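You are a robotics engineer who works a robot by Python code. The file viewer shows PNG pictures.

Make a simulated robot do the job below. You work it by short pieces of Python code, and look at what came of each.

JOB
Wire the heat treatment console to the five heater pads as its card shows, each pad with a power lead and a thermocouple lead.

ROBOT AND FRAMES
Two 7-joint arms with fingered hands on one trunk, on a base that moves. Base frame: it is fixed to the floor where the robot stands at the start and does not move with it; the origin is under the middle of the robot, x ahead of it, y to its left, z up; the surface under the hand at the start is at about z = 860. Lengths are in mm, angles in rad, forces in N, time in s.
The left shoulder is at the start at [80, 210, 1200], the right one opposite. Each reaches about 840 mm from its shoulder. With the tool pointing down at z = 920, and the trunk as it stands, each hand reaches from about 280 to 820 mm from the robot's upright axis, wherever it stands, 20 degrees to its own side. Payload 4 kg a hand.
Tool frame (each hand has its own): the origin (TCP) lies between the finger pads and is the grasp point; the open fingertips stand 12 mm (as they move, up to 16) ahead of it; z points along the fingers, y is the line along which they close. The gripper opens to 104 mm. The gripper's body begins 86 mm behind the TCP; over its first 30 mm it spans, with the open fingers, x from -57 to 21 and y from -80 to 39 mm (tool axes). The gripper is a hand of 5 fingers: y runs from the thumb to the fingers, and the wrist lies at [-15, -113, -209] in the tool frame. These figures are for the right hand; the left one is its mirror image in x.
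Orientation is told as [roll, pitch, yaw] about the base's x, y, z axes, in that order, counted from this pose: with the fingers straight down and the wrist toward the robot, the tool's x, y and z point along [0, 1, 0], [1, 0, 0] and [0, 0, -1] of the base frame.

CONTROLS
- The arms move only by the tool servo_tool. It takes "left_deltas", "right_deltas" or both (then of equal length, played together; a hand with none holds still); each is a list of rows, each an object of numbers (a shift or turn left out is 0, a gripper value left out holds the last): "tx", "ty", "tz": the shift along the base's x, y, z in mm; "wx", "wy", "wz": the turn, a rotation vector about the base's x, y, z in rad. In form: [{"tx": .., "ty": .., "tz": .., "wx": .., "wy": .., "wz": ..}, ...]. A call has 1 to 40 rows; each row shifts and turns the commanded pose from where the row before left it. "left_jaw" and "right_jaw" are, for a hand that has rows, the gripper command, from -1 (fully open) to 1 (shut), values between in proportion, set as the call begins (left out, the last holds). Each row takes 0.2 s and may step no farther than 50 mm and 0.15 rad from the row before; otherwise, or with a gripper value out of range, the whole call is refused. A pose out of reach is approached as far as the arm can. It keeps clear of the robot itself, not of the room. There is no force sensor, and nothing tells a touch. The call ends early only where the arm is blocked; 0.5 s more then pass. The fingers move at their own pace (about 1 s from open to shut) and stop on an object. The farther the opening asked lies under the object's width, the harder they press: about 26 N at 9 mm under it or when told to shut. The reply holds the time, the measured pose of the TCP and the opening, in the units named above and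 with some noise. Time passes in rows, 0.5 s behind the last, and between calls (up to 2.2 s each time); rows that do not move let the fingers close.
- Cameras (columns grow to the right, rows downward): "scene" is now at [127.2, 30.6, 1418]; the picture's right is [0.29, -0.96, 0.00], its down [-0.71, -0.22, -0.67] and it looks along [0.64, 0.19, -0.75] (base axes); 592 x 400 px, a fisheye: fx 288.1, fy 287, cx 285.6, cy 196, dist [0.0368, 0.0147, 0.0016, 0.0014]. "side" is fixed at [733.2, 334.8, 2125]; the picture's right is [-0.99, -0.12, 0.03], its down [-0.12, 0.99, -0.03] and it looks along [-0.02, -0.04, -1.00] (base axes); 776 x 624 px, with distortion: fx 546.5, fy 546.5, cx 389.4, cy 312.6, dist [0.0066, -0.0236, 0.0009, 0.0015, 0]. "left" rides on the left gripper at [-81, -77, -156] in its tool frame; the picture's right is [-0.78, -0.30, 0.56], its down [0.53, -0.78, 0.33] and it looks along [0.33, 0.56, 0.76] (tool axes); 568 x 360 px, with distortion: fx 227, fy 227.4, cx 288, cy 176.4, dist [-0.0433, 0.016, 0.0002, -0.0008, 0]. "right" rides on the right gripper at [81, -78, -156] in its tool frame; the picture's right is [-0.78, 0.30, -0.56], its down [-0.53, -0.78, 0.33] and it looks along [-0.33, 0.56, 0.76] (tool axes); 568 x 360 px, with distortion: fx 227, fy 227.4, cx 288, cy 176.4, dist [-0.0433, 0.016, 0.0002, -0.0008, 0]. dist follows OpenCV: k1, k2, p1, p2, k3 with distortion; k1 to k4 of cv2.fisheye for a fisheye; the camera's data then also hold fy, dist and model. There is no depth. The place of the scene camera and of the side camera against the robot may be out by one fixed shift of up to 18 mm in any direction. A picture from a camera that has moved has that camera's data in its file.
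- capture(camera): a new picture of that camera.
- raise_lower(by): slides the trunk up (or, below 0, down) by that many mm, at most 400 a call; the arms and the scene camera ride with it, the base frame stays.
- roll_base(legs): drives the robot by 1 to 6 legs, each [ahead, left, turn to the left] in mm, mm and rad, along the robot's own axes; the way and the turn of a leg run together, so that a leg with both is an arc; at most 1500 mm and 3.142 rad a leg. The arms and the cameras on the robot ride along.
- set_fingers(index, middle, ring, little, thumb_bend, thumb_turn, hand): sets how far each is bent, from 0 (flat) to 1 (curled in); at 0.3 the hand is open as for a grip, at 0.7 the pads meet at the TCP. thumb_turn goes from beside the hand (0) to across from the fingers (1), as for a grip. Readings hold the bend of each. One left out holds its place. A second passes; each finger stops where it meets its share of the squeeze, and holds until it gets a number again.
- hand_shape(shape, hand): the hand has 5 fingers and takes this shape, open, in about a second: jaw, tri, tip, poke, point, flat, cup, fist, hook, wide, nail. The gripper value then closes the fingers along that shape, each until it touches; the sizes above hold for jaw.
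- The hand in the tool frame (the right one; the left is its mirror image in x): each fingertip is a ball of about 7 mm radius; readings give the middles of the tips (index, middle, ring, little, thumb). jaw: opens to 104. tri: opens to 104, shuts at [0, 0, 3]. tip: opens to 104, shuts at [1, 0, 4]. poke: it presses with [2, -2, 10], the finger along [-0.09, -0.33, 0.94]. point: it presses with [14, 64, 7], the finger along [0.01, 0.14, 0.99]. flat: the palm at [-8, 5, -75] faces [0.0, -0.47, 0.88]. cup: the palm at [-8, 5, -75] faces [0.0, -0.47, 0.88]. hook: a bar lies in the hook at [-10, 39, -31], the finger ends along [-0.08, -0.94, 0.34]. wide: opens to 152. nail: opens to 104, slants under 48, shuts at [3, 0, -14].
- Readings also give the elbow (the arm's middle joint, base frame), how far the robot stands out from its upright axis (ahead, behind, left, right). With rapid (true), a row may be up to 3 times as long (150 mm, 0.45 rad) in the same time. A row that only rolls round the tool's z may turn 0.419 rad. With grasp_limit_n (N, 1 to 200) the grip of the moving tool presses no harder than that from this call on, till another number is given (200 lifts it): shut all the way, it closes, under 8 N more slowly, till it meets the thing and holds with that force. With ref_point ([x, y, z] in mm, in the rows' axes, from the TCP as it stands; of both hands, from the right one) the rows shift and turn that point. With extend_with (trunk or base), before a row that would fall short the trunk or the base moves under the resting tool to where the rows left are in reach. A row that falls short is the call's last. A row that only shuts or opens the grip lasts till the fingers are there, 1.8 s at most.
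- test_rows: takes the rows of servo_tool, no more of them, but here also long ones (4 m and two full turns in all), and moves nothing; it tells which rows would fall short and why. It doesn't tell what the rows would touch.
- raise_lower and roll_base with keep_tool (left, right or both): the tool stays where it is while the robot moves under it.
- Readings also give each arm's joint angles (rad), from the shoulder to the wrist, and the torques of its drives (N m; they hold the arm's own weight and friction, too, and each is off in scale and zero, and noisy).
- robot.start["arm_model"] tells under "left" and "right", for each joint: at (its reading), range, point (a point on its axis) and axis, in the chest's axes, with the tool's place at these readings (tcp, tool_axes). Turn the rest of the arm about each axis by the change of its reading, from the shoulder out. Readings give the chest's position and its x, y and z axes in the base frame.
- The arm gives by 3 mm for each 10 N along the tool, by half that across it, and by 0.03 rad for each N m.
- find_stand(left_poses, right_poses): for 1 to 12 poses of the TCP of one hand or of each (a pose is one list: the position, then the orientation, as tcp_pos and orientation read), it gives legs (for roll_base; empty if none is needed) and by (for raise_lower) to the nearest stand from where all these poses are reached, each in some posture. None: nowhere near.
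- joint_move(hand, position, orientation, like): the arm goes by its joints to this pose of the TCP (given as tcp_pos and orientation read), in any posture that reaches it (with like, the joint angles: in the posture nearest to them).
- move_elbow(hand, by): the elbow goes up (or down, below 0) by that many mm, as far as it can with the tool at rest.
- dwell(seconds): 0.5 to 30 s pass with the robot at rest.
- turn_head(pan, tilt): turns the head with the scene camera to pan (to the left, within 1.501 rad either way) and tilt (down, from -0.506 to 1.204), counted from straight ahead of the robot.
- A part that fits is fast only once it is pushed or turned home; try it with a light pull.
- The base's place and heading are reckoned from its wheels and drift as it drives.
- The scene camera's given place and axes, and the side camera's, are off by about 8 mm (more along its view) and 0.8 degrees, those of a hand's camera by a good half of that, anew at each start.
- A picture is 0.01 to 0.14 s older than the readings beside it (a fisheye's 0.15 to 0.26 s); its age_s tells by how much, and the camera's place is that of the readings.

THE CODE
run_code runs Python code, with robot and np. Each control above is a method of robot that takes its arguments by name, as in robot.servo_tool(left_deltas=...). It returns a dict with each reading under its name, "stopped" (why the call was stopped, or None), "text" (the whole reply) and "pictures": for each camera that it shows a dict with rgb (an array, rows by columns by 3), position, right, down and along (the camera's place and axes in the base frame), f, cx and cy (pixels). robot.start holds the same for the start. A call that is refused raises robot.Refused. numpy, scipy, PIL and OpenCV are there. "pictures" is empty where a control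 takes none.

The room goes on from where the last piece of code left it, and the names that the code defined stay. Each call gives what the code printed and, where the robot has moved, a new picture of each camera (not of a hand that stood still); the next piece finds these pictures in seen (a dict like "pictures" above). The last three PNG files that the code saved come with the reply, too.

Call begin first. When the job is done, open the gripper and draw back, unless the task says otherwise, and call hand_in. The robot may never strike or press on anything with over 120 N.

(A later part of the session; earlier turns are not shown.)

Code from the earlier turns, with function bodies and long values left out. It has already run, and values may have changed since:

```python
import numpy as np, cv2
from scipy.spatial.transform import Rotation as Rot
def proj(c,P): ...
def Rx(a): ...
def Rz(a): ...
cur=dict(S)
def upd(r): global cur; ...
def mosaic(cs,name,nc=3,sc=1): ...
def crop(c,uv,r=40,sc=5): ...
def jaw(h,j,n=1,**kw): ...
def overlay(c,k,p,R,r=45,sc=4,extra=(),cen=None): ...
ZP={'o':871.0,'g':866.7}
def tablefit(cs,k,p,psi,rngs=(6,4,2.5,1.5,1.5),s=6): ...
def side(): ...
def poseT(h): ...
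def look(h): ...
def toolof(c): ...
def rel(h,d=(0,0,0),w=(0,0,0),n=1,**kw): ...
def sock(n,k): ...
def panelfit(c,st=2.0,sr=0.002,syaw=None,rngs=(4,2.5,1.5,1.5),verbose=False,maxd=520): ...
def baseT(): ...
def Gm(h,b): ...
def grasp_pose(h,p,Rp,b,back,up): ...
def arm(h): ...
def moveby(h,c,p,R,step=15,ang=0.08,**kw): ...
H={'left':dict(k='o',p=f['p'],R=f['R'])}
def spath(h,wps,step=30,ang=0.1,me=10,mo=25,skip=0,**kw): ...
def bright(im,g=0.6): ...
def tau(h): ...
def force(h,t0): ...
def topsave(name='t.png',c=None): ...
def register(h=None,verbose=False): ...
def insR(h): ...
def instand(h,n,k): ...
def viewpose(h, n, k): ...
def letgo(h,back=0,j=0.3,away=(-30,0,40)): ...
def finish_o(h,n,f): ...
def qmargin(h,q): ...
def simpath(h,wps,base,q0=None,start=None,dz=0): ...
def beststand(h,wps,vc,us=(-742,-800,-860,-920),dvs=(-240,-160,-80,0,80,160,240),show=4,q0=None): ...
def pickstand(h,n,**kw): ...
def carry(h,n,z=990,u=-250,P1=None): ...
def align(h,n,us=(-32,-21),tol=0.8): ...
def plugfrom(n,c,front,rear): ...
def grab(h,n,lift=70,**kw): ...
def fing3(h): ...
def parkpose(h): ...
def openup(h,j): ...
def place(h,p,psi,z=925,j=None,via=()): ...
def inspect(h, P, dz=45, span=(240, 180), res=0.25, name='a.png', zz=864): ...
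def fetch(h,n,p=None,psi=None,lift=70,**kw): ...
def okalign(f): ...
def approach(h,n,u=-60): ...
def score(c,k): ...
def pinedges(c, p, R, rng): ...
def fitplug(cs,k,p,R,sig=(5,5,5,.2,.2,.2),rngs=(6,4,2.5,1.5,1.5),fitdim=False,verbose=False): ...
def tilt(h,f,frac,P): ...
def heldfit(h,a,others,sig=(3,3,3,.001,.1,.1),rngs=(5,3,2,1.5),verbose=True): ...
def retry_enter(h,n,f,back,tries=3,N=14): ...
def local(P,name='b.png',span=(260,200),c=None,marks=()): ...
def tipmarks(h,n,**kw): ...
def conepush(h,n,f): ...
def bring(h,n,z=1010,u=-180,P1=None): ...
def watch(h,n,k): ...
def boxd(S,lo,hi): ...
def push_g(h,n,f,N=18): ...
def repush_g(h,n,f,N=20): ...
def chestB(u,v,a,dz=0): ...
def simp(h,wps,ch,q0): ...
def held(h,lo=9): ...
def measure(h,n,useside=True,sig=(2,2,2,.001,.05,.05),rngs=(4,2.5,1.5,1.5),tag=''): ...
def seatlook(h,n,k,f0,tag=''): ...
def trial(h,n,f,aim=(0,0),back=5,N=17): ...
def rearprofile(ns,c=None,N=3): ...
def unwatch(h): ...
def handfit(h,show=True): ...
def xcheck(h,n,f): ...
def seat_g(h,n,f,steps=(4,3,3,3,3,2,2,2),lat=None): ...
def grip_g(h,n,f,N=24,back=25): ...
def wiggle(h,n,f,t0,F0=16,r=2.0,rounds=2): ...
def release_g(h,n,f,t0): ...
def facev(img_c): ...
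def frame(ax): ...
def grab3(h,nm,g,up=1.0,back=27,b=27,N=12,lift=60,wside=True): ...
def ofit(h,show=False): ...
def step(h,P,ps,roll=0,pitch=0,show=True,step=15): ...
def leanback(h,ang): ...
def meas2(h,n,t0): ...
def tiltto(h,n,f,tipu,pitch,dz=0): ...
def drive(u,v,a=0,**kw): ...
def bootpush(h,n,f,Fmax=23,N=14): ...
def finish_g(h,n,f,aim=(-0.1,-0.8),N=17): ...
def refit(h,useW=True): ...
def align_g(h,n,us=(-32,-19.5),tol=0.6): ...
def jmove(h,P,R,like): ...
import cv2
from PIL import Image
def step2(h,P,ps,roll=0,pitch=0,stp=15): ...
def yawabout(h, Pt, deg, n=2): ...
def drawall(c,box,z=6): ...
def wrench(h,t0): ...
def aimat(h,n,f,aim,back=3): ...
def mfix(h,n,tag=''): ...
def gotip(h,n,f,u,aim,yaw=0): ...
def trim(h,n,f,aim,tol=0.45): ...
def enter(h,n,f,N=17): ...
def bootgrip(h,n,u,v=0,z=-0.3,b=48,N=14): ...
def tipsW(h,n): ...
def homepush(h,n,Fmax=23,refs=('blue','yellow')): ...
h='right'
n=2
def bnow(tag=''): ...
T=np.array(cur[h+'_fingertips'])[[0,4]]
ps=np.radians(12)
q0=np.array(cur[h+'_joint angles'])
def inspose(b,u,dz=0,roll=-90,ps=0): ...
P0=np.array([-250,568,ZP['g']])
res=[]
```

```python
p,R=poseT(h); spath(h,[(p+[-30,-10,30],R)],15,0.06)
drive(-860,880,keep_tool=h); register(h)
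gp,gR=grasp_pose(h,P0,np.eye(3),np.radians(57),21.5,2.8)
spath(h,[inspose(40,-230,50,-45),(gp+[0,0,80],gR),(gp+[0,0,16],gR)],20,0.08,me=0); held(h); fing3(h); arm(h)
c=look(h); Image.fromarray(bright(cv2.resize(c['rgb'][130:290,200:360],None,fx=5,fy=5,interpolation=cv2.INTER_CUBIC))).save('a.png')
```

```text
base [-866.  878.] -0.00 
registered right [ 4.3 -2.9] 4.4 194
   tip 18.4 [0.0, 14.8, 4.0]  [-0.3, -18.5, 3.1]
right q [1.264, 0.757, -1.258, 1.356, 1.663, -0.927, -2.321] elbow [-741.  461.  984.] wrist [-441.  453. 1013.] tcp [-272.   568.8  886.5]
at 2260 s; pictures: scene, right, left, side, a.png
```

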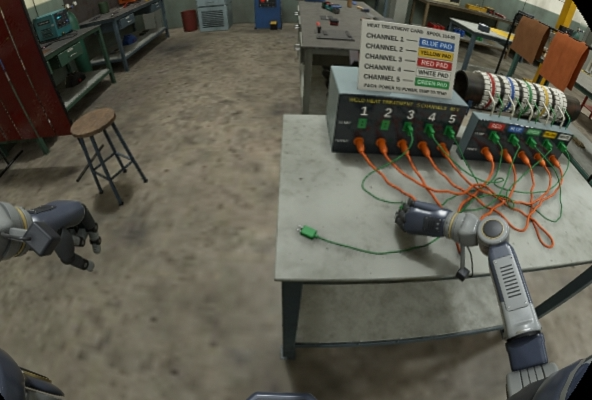

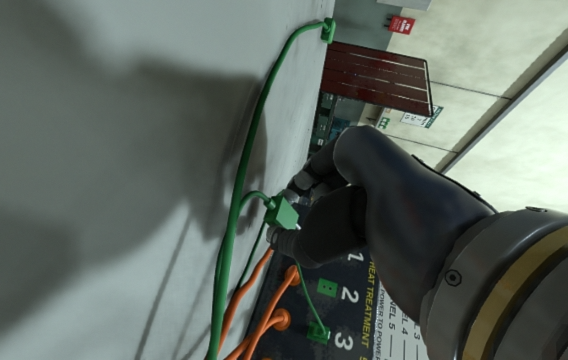

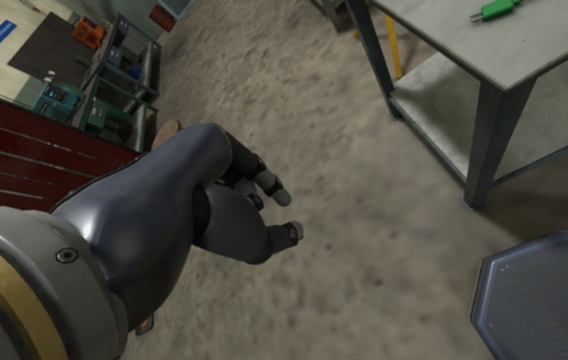

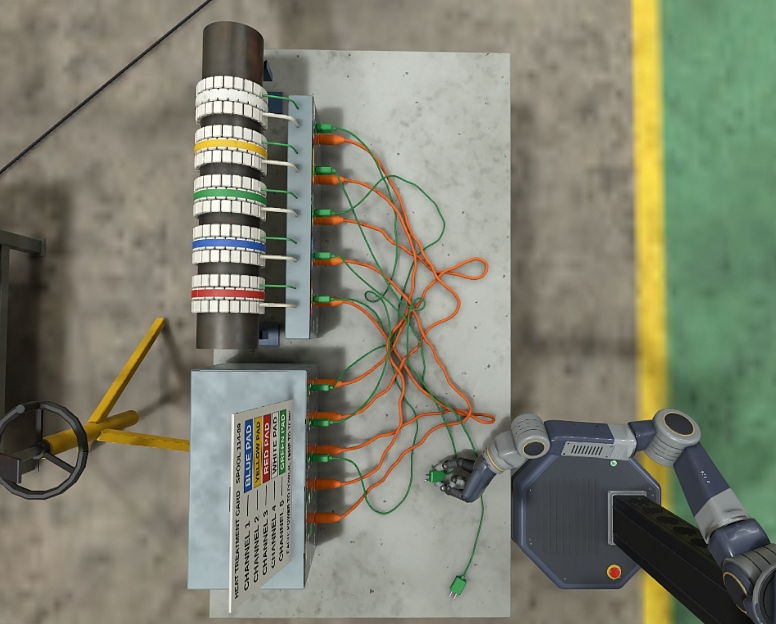

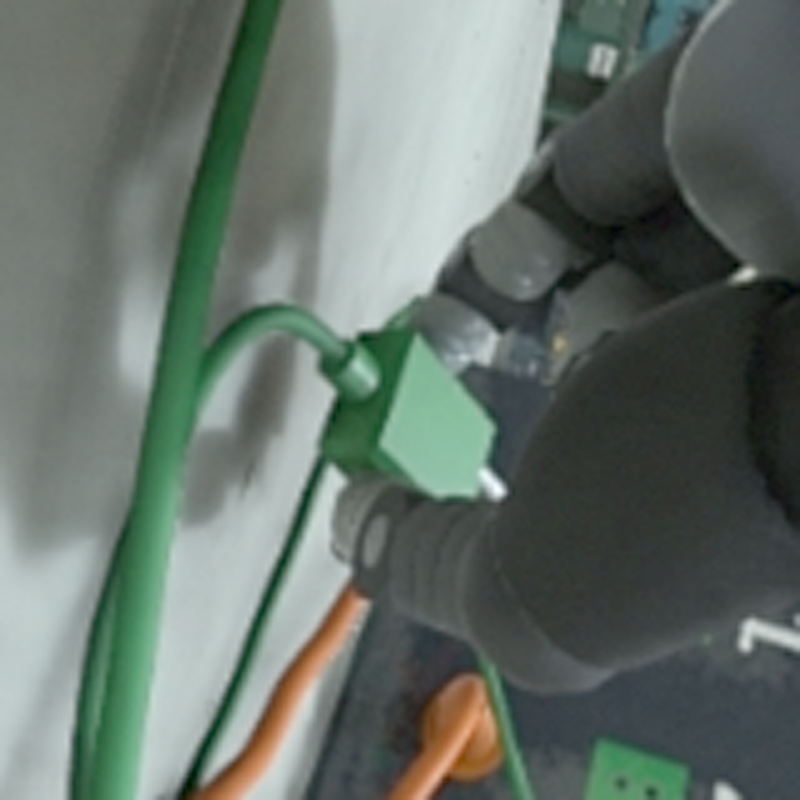

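```python
rel(h,[0,0,-1],grasp_limit_n=17); t0=tau(h)
for st in (6,4,3,2,2,1.5,1.5):
    rel(h,[0,0,-st],n=2); F=force(h,t0); z=poseT(h)[0][2]; print('z %.1f'%z,'F',F.round(1),'w',cur[h+'_gripper_width'])
    if F[2]<-7 or z<869.0: break
fing3(h)
c=look(h); Image.fromarray(bright(cv2.resize(c['rgb'][130:290,200:360],None,fx=5,fy=5,interpolation=cv2.INTER_CUBIC))).save('a.png')
```

```text
z 878.6 F [-0.5 -0.5  0.7] w 18.6
z 875.7 F [-2.4 -0.1 -1.6] w 18.6
z 873.5 F [-4.1  0.9 -4.8] w 17.4
z 873.4 F [-4.8  0.9 -7.1] w 17.3
   tip 17.3 [-0.2, 15.8, 3.9]  [-1.5, -19.2, 2.9]
at 2264 s; pictures: scene, right, side, a.png
```

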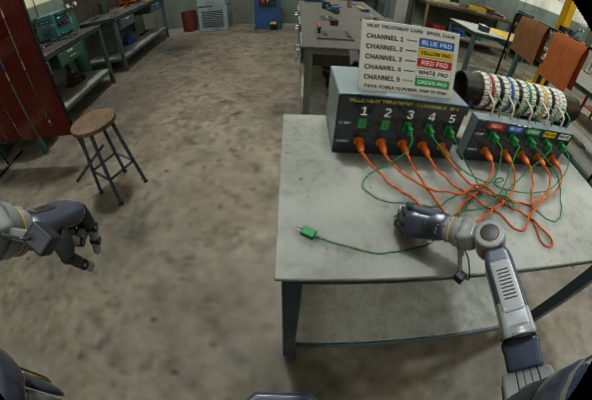

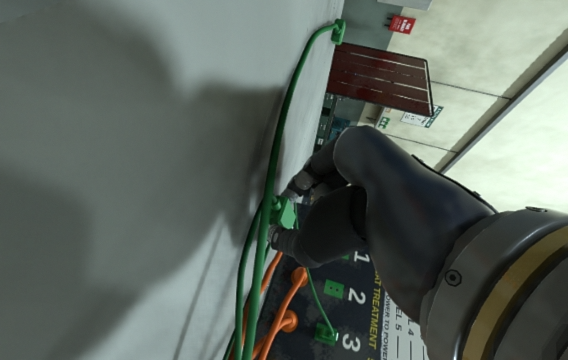

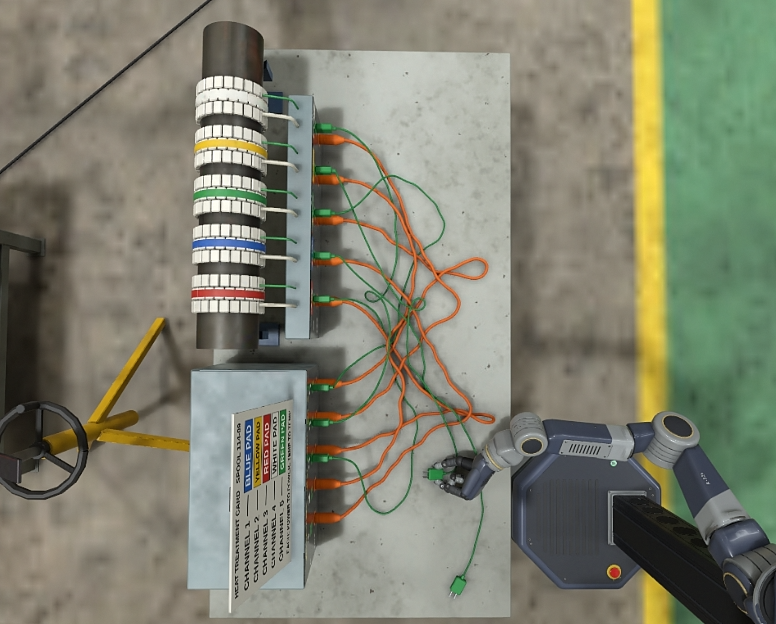

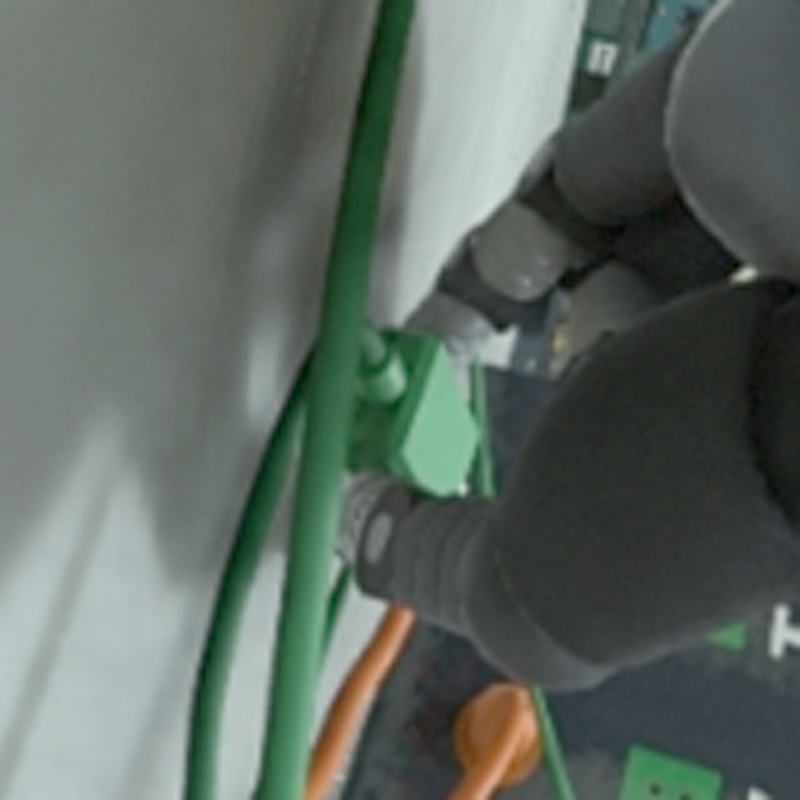

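```python
for i in range(5):
    rel(h,[2.2 if F[0]<-1 else 0.5,0,-1.2 if F[2]>-8 else 0],n=2); F=force(h,t0); z=poseT(h)[0][2]; print('z %.1f'%z,'F',F.round(1),'w',cur[h+'_gripper_width'])
    if F[2]<-10 or z<869.0: break
fing3(h)
c=look(h); Image.fromarray(bright(cv2.resize(c['rgb'][130:290,200:360],None,fx=5,fy=5,interpolation=cv2.INTER_CUBIC))).save('a.png')
```

```text
z 871.2 F [-1.9  1.  -6. ] w 17.3
z 870.0 F [ 1.7  0.6 -5.8] w 17.8
z 869.9 F [-0.2 -1.1 -6. ] w 17.4
z 869.9 F [-0.1 -0.1 -8.8] w 17.3
z 869.9 F [-0.5 -1.4 -8.6] w 17.3
   tip 17.3 [0.2, 12.5, 3.2]  [-0.4, -15.6, 1.9]
at 2268 s; pictures: scene, right, side, a.png
```

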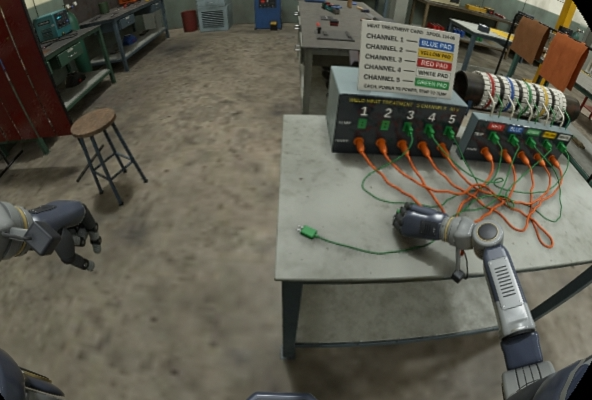

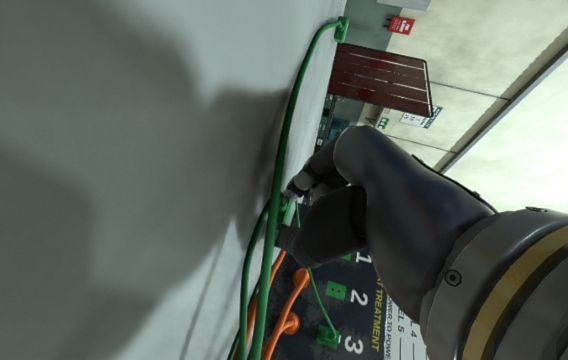

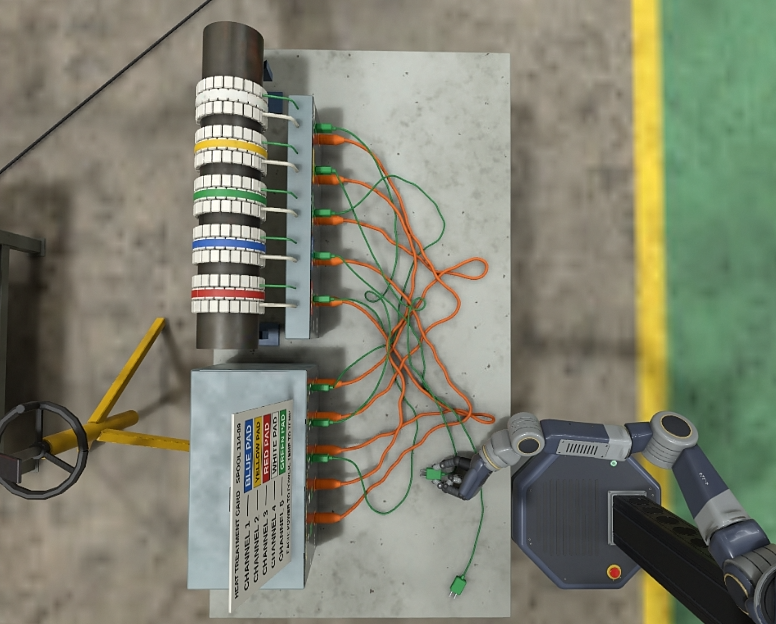

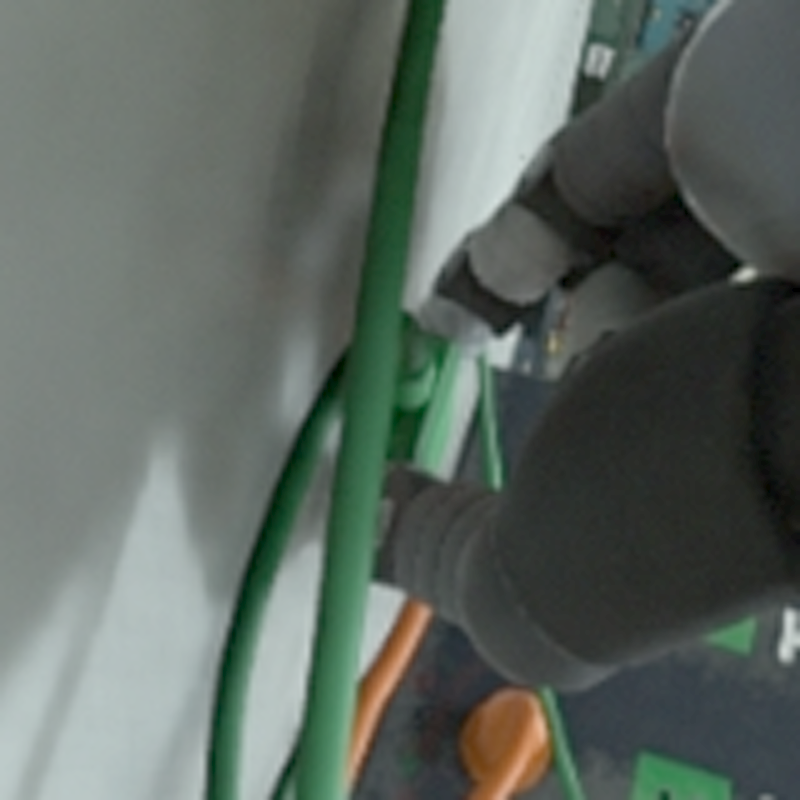

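```python
c=side(); a=panelfit(look(h)); tp,tR=toolof(a); T=np.array(cur[h+'_fingertips'])[[0,4]]; Tw=tp+T@tR.T; print('tips',Tw.round(1))
g=tablefit([c],'g',np.array([-236,568,0.]),0.0,(5,3,2,1.5,1.5),8); print(g['p'].round(1),'%.0f'%np.degrees(g['psi']),g['n'],'%.2f'%g['med'])
mosaic([bright(overlay(c,'g',g['p'],g['R'],30,10)),bright(overlay(a,'g',g['p'],g['R'],50,6))],'a.png',2)
```

```text
tips [[-263.9  582.   867.1]
 [-264.6  553.9  868.3]]
[-246.   566.1  866.7] -2 [(34, 35)] 0.18
at 2268 s; pictures: a.png
```

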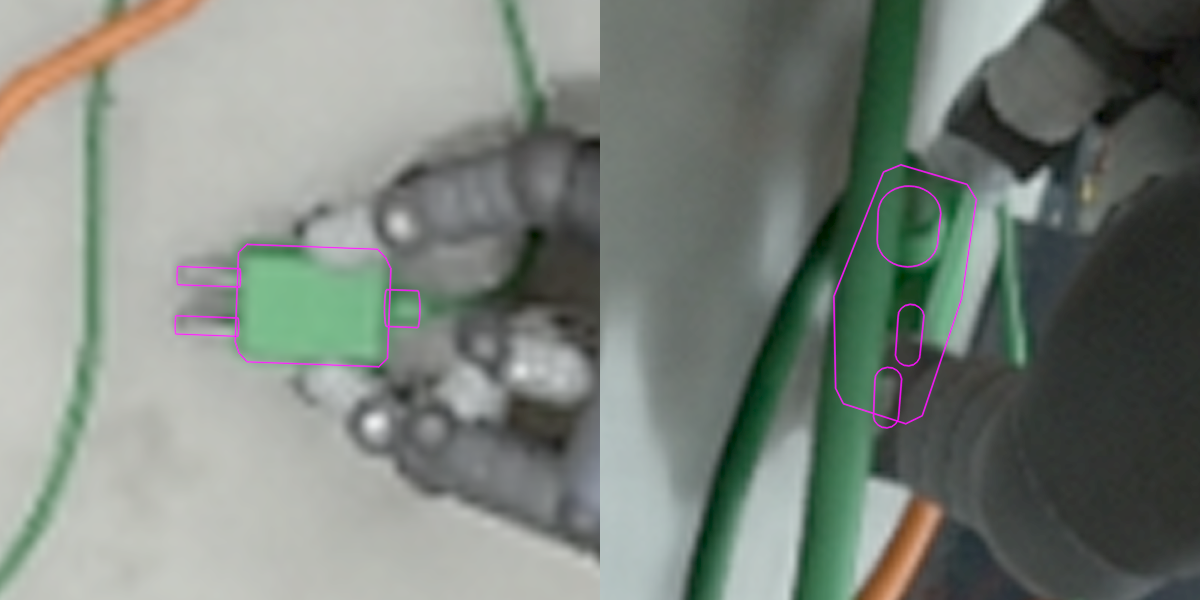

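```python
rel(h,[0,0,2.5],n=2); fing3(h); print(force(h,t0).round(1), poseT(h)[0].round(1))
rel(h,[0,0,4],n=2); fing3(h); print(force(h,t0).round(1), poseT(h)[0].round(1))
c=side(); a=look(h)
mosaic([bright(crop(c,proj(c,np.array([-262,566,870.])),30,10)),bright(crop(a,np.array([282,212.]),50,6))],'a.png',2)
```

```text
tip 17.3 [0.2, 12.5, 3.2]  [-0.4, -15.6, 1.9]
[-0.  -0.6 -6.1] [-266.   568.4  870. ]
   tip 18.3 [0.2, 12.5, 3.2]  [0.5, -17.0, 1.8]
[-1.1 -0.6  1.1] [-265.5  567.9  870.1]
at 2269 s; pictures: scene, side, a.png
```

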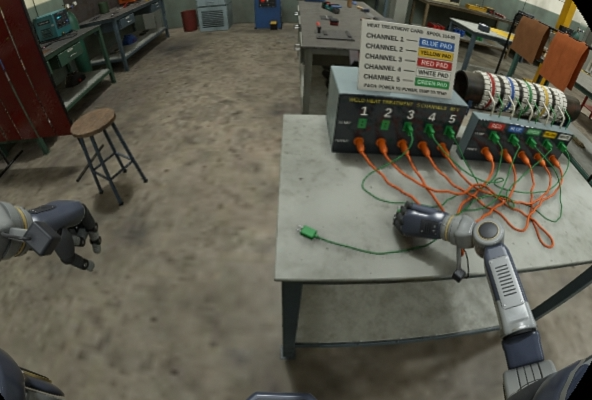

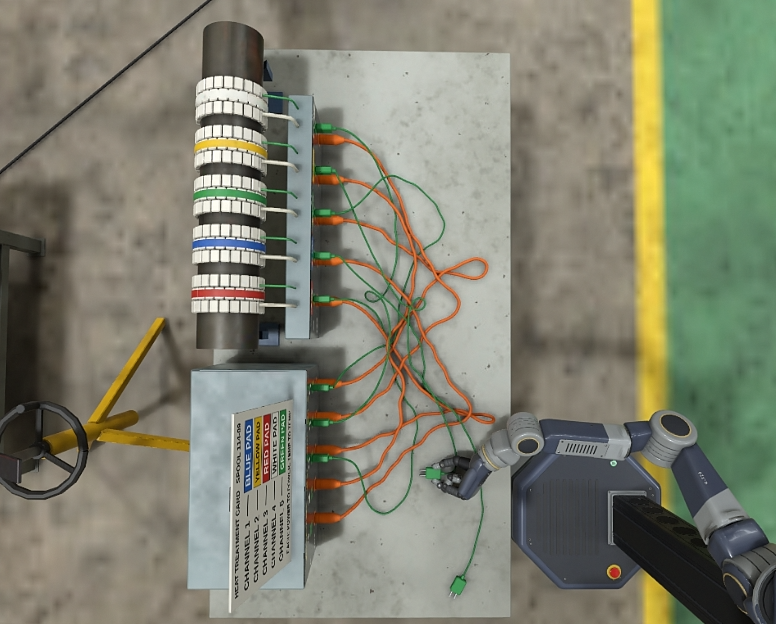

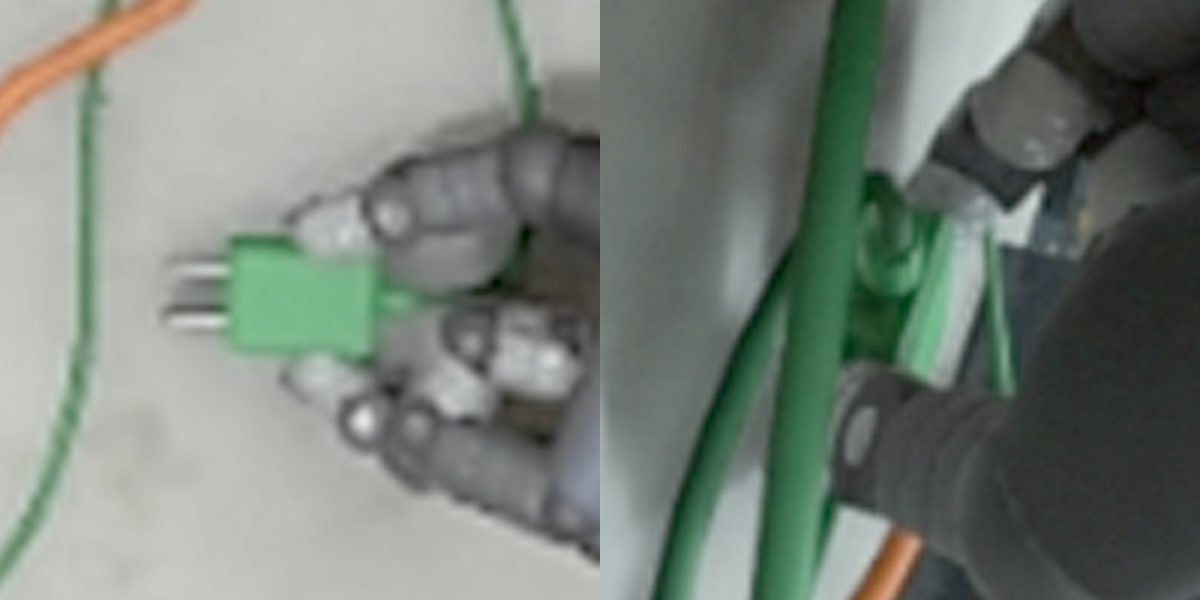

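```python
jaw(h,1.0,1,grasp_limit_n=22)
rel(h,[0,0,12],n=2); rel(h,[0,0,25],n=2); fing3(h)
H[h]['R']=Gm(h,np.radians(55)); H[h]['p']=np.array([0,-1.2,3.5])+H[h]['R'][:,0]*18
g=refit(h,useW=False); print('b %.1f'%np.degrees(np.arctan2(H[h]['R'][2,0],-H[h]['R'][0,0])))
```

```text
tip 16.8 [0.8, 14.1, 3.4]  [1.0, -16.6, 2.1]
panelfit: nothing
214 55 12 [-9.3 -3.5 18.8] [-0.56 -0.02  0.83] [ 1.   -0.01  0.02] [(26, 73), (34, 36)] 0.13
212 55 19 [-9.4 -3.5 18.9] [-0.56 -0.02  0.83] [ 1.   -0.02  0.02] [(26, 73), (34, 36)] 0.13
176 45 19 [-9.5 -3.6 18.8] [-0.58 -0.03  0.81] [ 1.   -0.03  0.04] [(26, 74), (34, 36)] 0.19
174 45 12 [-9.4 -3.6 18.7] [-0.58 -0.03  0.81] [ 1.   -0.03  0.04] [(26, 74), (34, 36)] 0.19
tips in plug [array([-18.7,  17.3,   0.1]), array([-19.4, -13.4,   0.9])]
b 55.9
at 2271 s; pictures: scene, right, side, a.png
```

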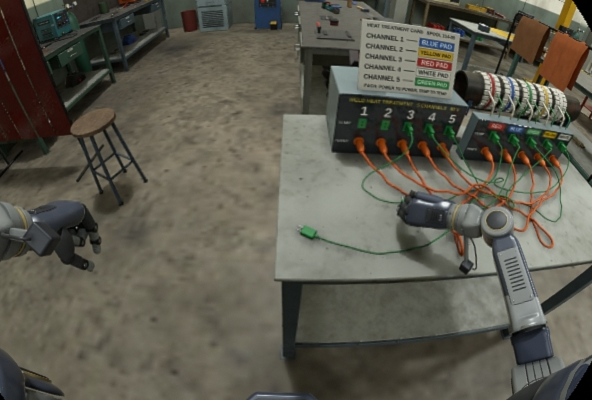

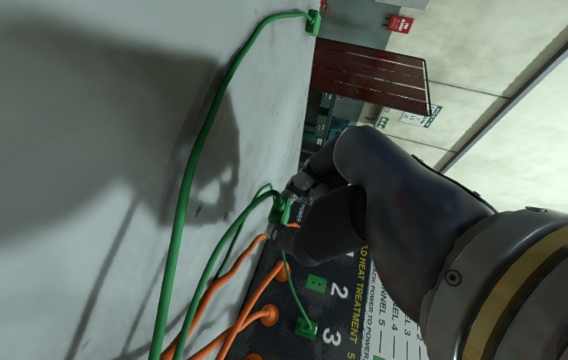

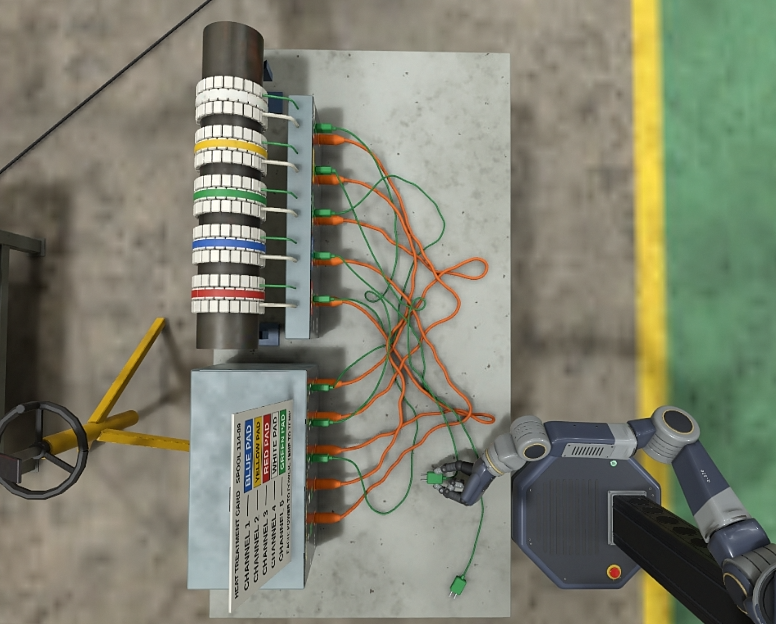

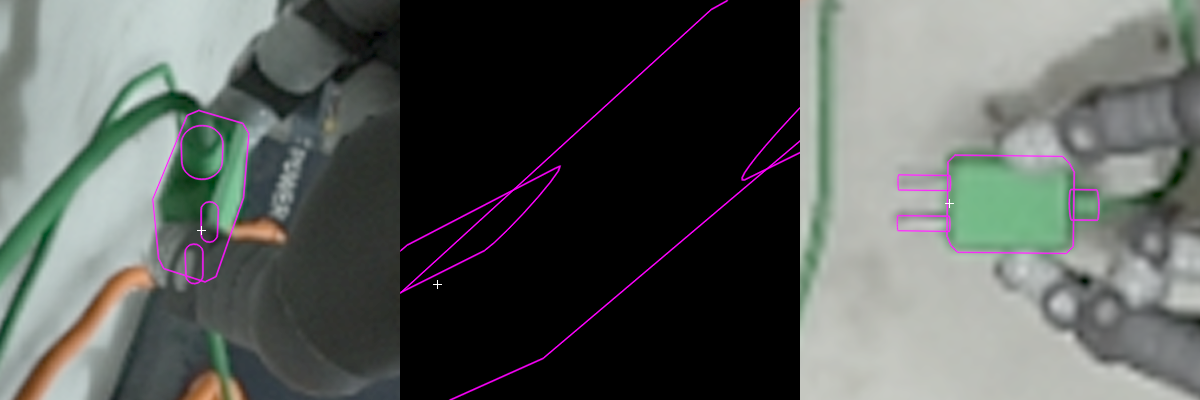

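```python
c=look(h); tp,tR=toolof(c); print(tp.round(1))
rel(h,[0,0,871.5-tp[2]+4],n=3); tp,tR=poseT(h); rel(h,[0,0,871.0-tp[2]],n=2); print(poseT(h)[0].round(1))
openup(h,0.36); fing3(h)
c=side(); g=tablefit([c],'g',np.array([-246,566,0.]),0.0,(5,3,2,1.5,1.5),8); print(g['p'].round(1),'%.0f'%np.degrees(g['psi']),g['n'],'%.2f'%g['med'])
a=look(h); mosaic([bright(overlay(c,'g',g['p'],g['R'],30,10)),bright(overlay(a,'g',g['p'],g['R'],50,6))],'a.png',2)
```

```text
[-264.8  568.4  907.1]
[-265.6  567.8  870.3]
   tip 34.1 [-1.0, 24.4, 4.5]  [0.1, -24.8, 2.9]
[-240.7  580.9  866.7] 19 [(34, 35)] 0.21
at 2275 s; pictures: scene, right, side, a.png
```

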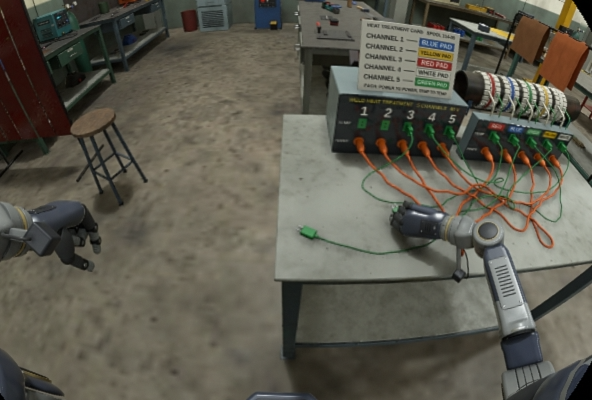

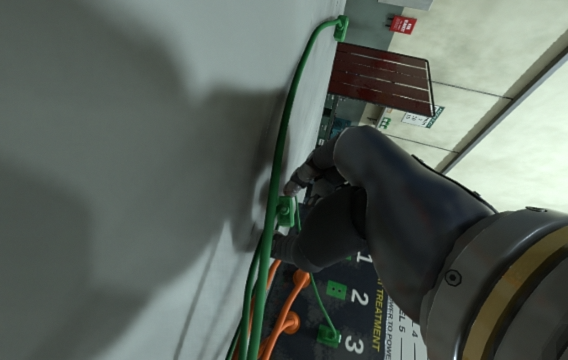

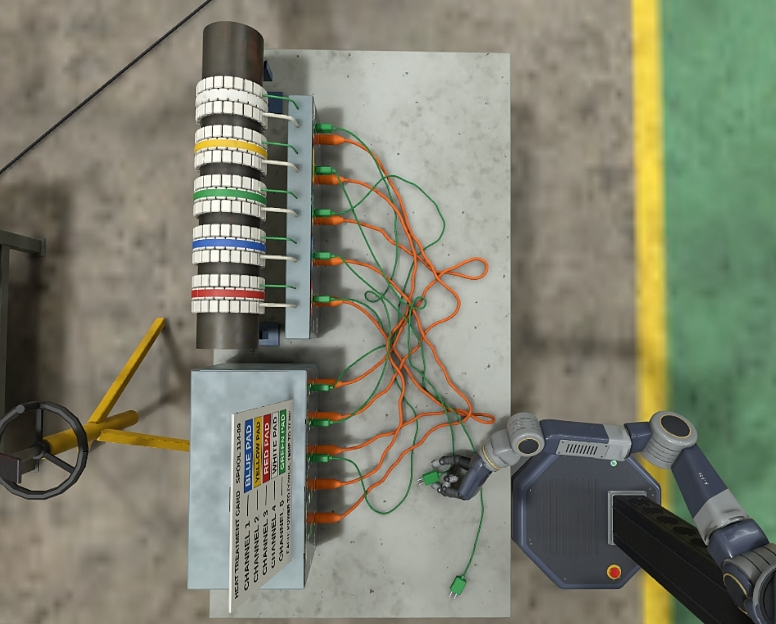

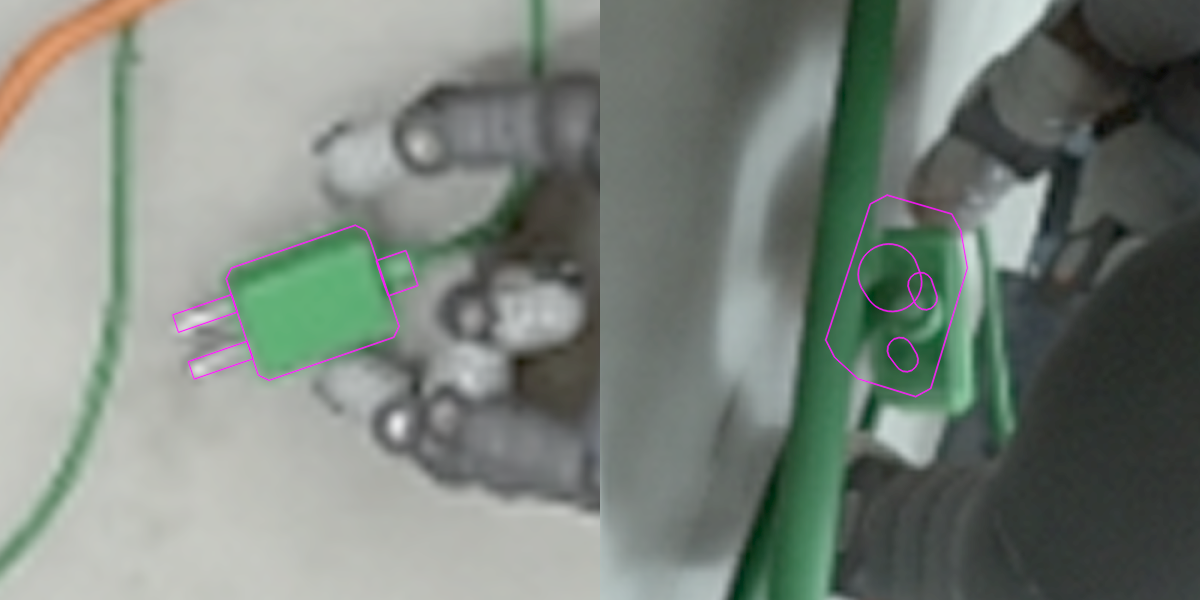

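```python
jaw(h,0.1,2); rel(h,[0,0,20],n=3); rel(h,[0,0,70],n=3); upd(robot.dwell(seconds=1.5))
topsave(); local((-260,580),name='b.png',span=(260,200))
```

```text
at 2279 s; pictures: scene, right, side, t.png, b.png
```

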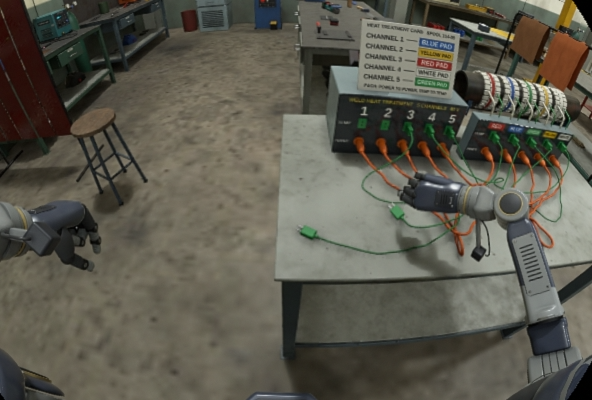

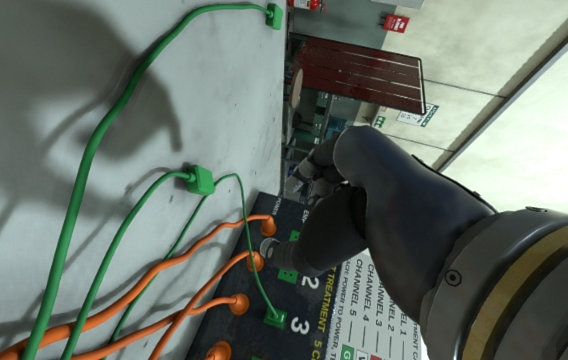

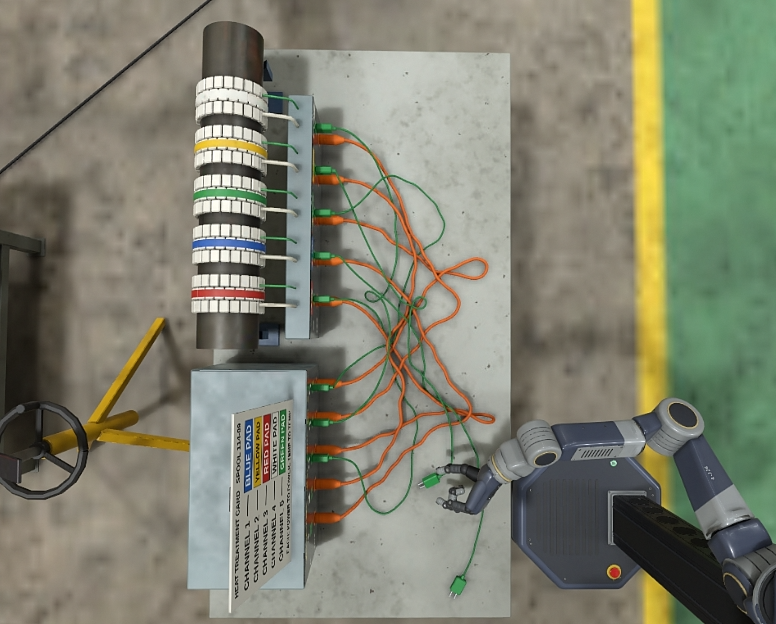

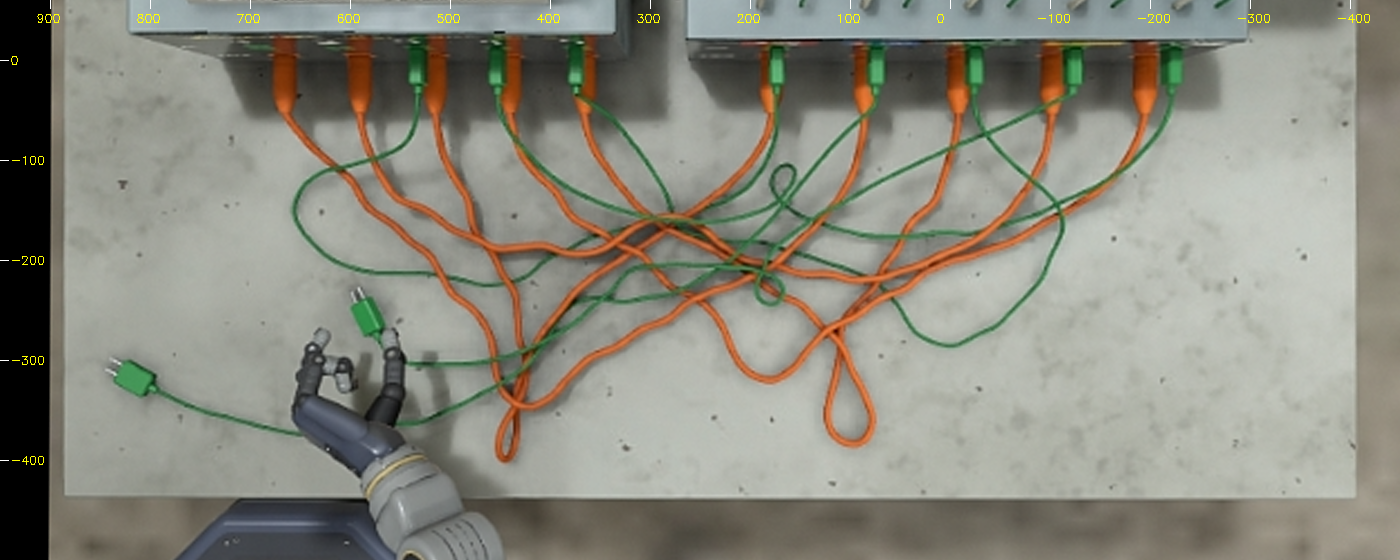

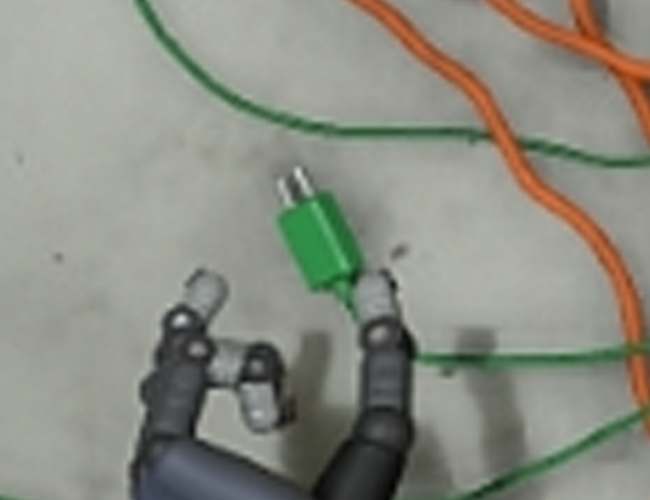

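```python
a=panelfit(look(h)); c=side(); best=[]
for r in (-20,-35,-50,-65):
    rr=np.radians(r); z=860.4+12*abs(np.sin(rr))+6.3*np.cos(rr)
    g=fitplug([a,c],'g',np.array([-241,588,z]),Rz(np.radians(25))@Rx(rr),(4,4,3,.2,.1,.15),rngs=(5,3,2,1.5,1.5))
    best.append((sum(x[0] for x in g['n'])/(g['med']+0.15),g)); e=Rot.from_matrix(g['R']).as_euler('xyz',degrees=True); print(r,g['p'].round(1),e.round(0),g['n'],'%.2f'%g['med'])
g=max(best,key=lambda x:x[0])[1]
mosaic([bright(overlay(c,'g',g['p'],g['R'],25,10)),bright(overlay(a,'g',g['p'],g['R'],42,6))],'a.png',2)
```

```text
-20 [-241.   588.2  872.3] [-31.   1.  26.] [(57, 67), (32, 34)] 0.13
-35 [-241.1  588.2  872.4] [-32.   1.  26.] [(59, 67), (32, 34)] 0.14
-50 [-241.1  588.2  872.4] [-32.   1.  26.] [(59, 67), (32, 34)] 0.16
-65 [-241.2  588.3  872.4] [-33.   1.  26.] [(59, 67), (32, 34)] 0.16
Traceback (most recent call last):
  File "code253", line 7, in <module>
    mosaic([bright(overlay(c,'g',g['p'],g['R'],25,10)),bright(overlay(a,'g',g['p'],g['R'],42,6))],'a.png',2)
    ~~~~~~^^^^^^^^^^^^^^^^^^^^^^^^^^^^^^^^^^^^^^^^^^^^^^^^^^^^^^^^^^^^^^^^^^^^^^^^^^^^^^^^^^^^^^^^^^^^^^^^^^
  File "code5", line 19, in mosaic
    im=np.vstack([np.hstack(ims[i:i+nc]) for i in range(0,len(ims),nc)])
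                  ~~~~~~~~~^^^^^^^^^^^^^
ValueError: all the input array dimensions except for the concatenation axis must match exactly, but along dimension 0, the array at index 0 has size 500 and the array at index 1 has size 504
at 2279 s; pictures: none, as the robot has not moved
```

```python
def tiltpose(g,roll=-20,b=53,back=21.5,zc=874.2):
    psi=np.arctan2(g['R'][1,0],g['R'][0,0]); Rp=Rz(psi)@Rx(np.radians(roll)); gR=Rp@Gm(h,np.radians(b)).T
    ctr=g['p']-back*g['R'][:,0]; ctr[2]=zc
    return ctr-gR@[0,-0.8,3.5],gR
gp,gR=tiltpose(g); print(gp.round(1),'cam',(gp+gR@[81,-78,-156]).round())
m,q,me=simpath(h,[(gp+[0,0,70],gR),(gp,gR)],tuple(baseT()[0]),np.array(cur[h+'_joint angles'])); print('%.2f'%m,q.round(2))
jaw(h,0.36)
spath(h,[(gp+[0,0,75],gR),(gp+[0,0,30],gR)],20,0.08,me=0); fing3(h)
def tfit(g):
    a=panelfit(look(h)); c=side(); g=fitplug([a,c],'g',g['p'],g['R'],(3,3,3,.1,.08,.1),rngs=(4,2.5,1.5,1.5))
    print(g['p'].round(1),Rot.from_matrix(g['R']).as_euler('xyz',degrees=True).round(0),g['n'],'%.2f'%g['med'],'tcp',toolof(a)[0].round(1)); g['a']=a; g['c']=c
    mosaic([bright(overlay(c,'g',g['p'],g['R'],25,12)),bright(overlay(a,'g',g['p'],g['R'],50,6))],'a.png',2); return g
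g=tfit(g)
```

```text
[-263.5  578.9  875.9] cam [-392.  446.  930.]
0.35 [ 1.06  0.98 -1.28  1.17  1.69 -1.15 -2.65]
   tip 32.7 [-0.2, 23.4, 4.0]  [0.3, -25.0, 3.2]
[-240.9  588.4  872.3] [-32.   2.  26.] [(63, 69), (33, 34)] 0.19 tcp [-264.2  580.   904.2]
at 2283 s; pictures: scene, right, side, a.png
```

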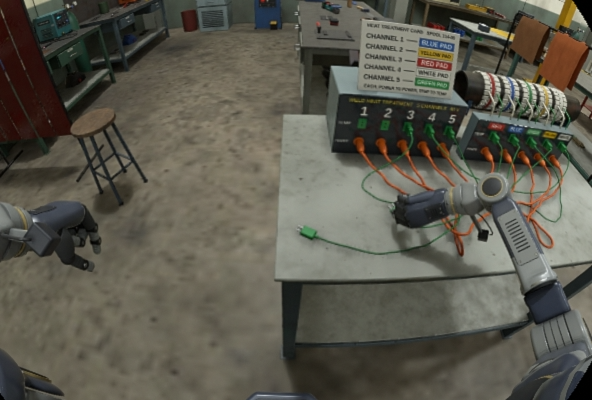

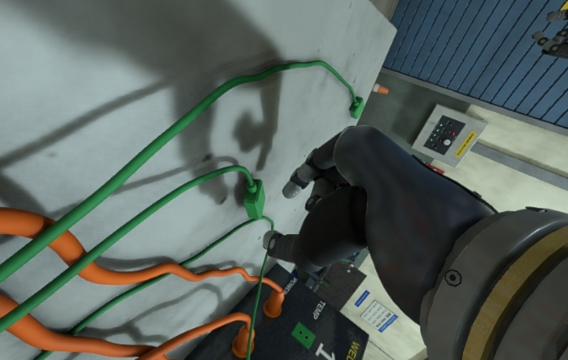

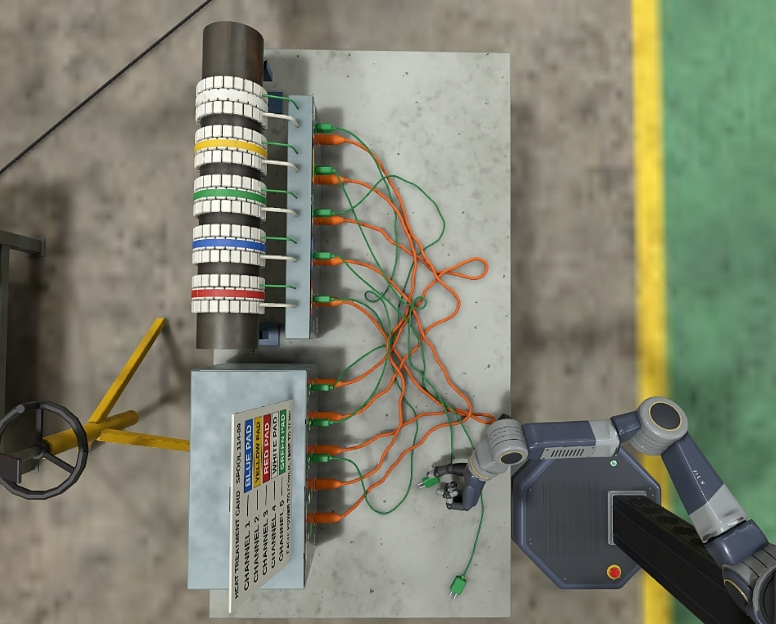

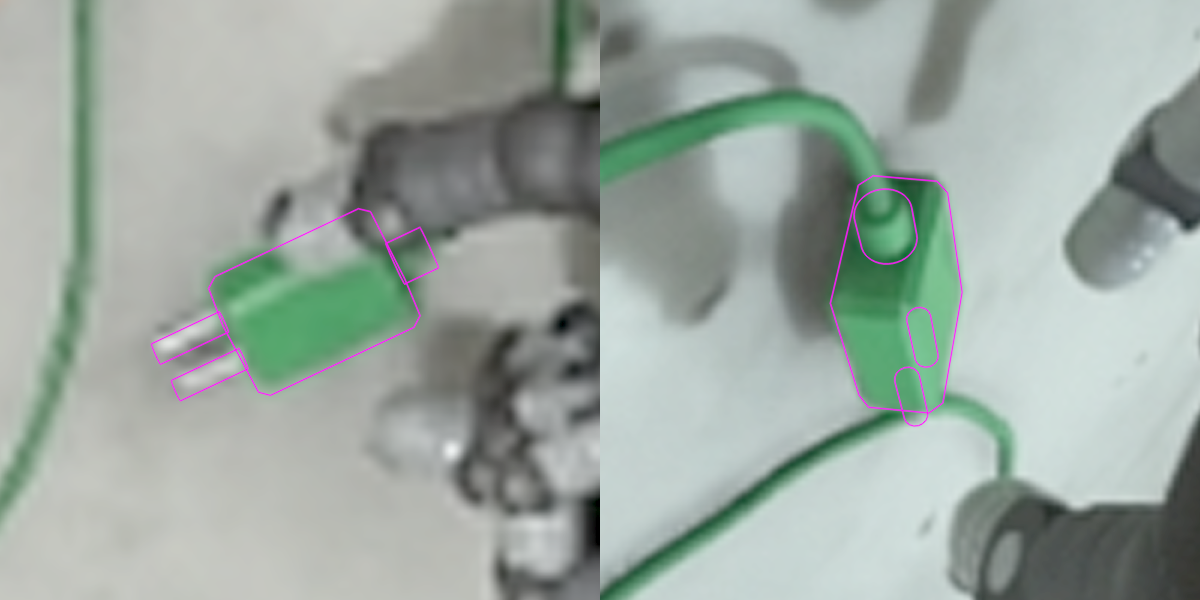

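```python
gp,gR=tiltpose(g); moveby(h,g['a'],gp+[0,0,11],gR,8); g=tfit(g)
gp,gR=tiltpose(g); t0=tau(h); moveby(h,g['a'],gp,gR,4); g=tfit(g); print('F',force(h,t0).round(1))
gp,gR=tiltpose(g); tp,tR=toolof(g['a']); print('off',(tp-gp).round(1))
T=np.array(cur[h+'_fingertips'])[[0,4]]; print('tips in plug',[(g['R'].T@(tp+tR@t-g['p'])).round(1) for t in T])
```

```text
[-241.   588.   872.7] [-32.   3.  27.] [(64, 70), (32, 34)] 0.20 tcp [-262.4  579.8  887.3]
[-241.9  589.3  871.4] [-31.   5.  30.] [(65, 69), (33, 34)] 0.23 tcp [-263.5  578.6  877. ]
F [-1.9 -0.3 -0.7]
off [0.1 0.3 1. ]
tips in plug [array([-18.9,  22.6,   6.6]), array([-24. , -24.6,  -3.1])]
at 2285 s; pictures: scene, right, side, a.png
```

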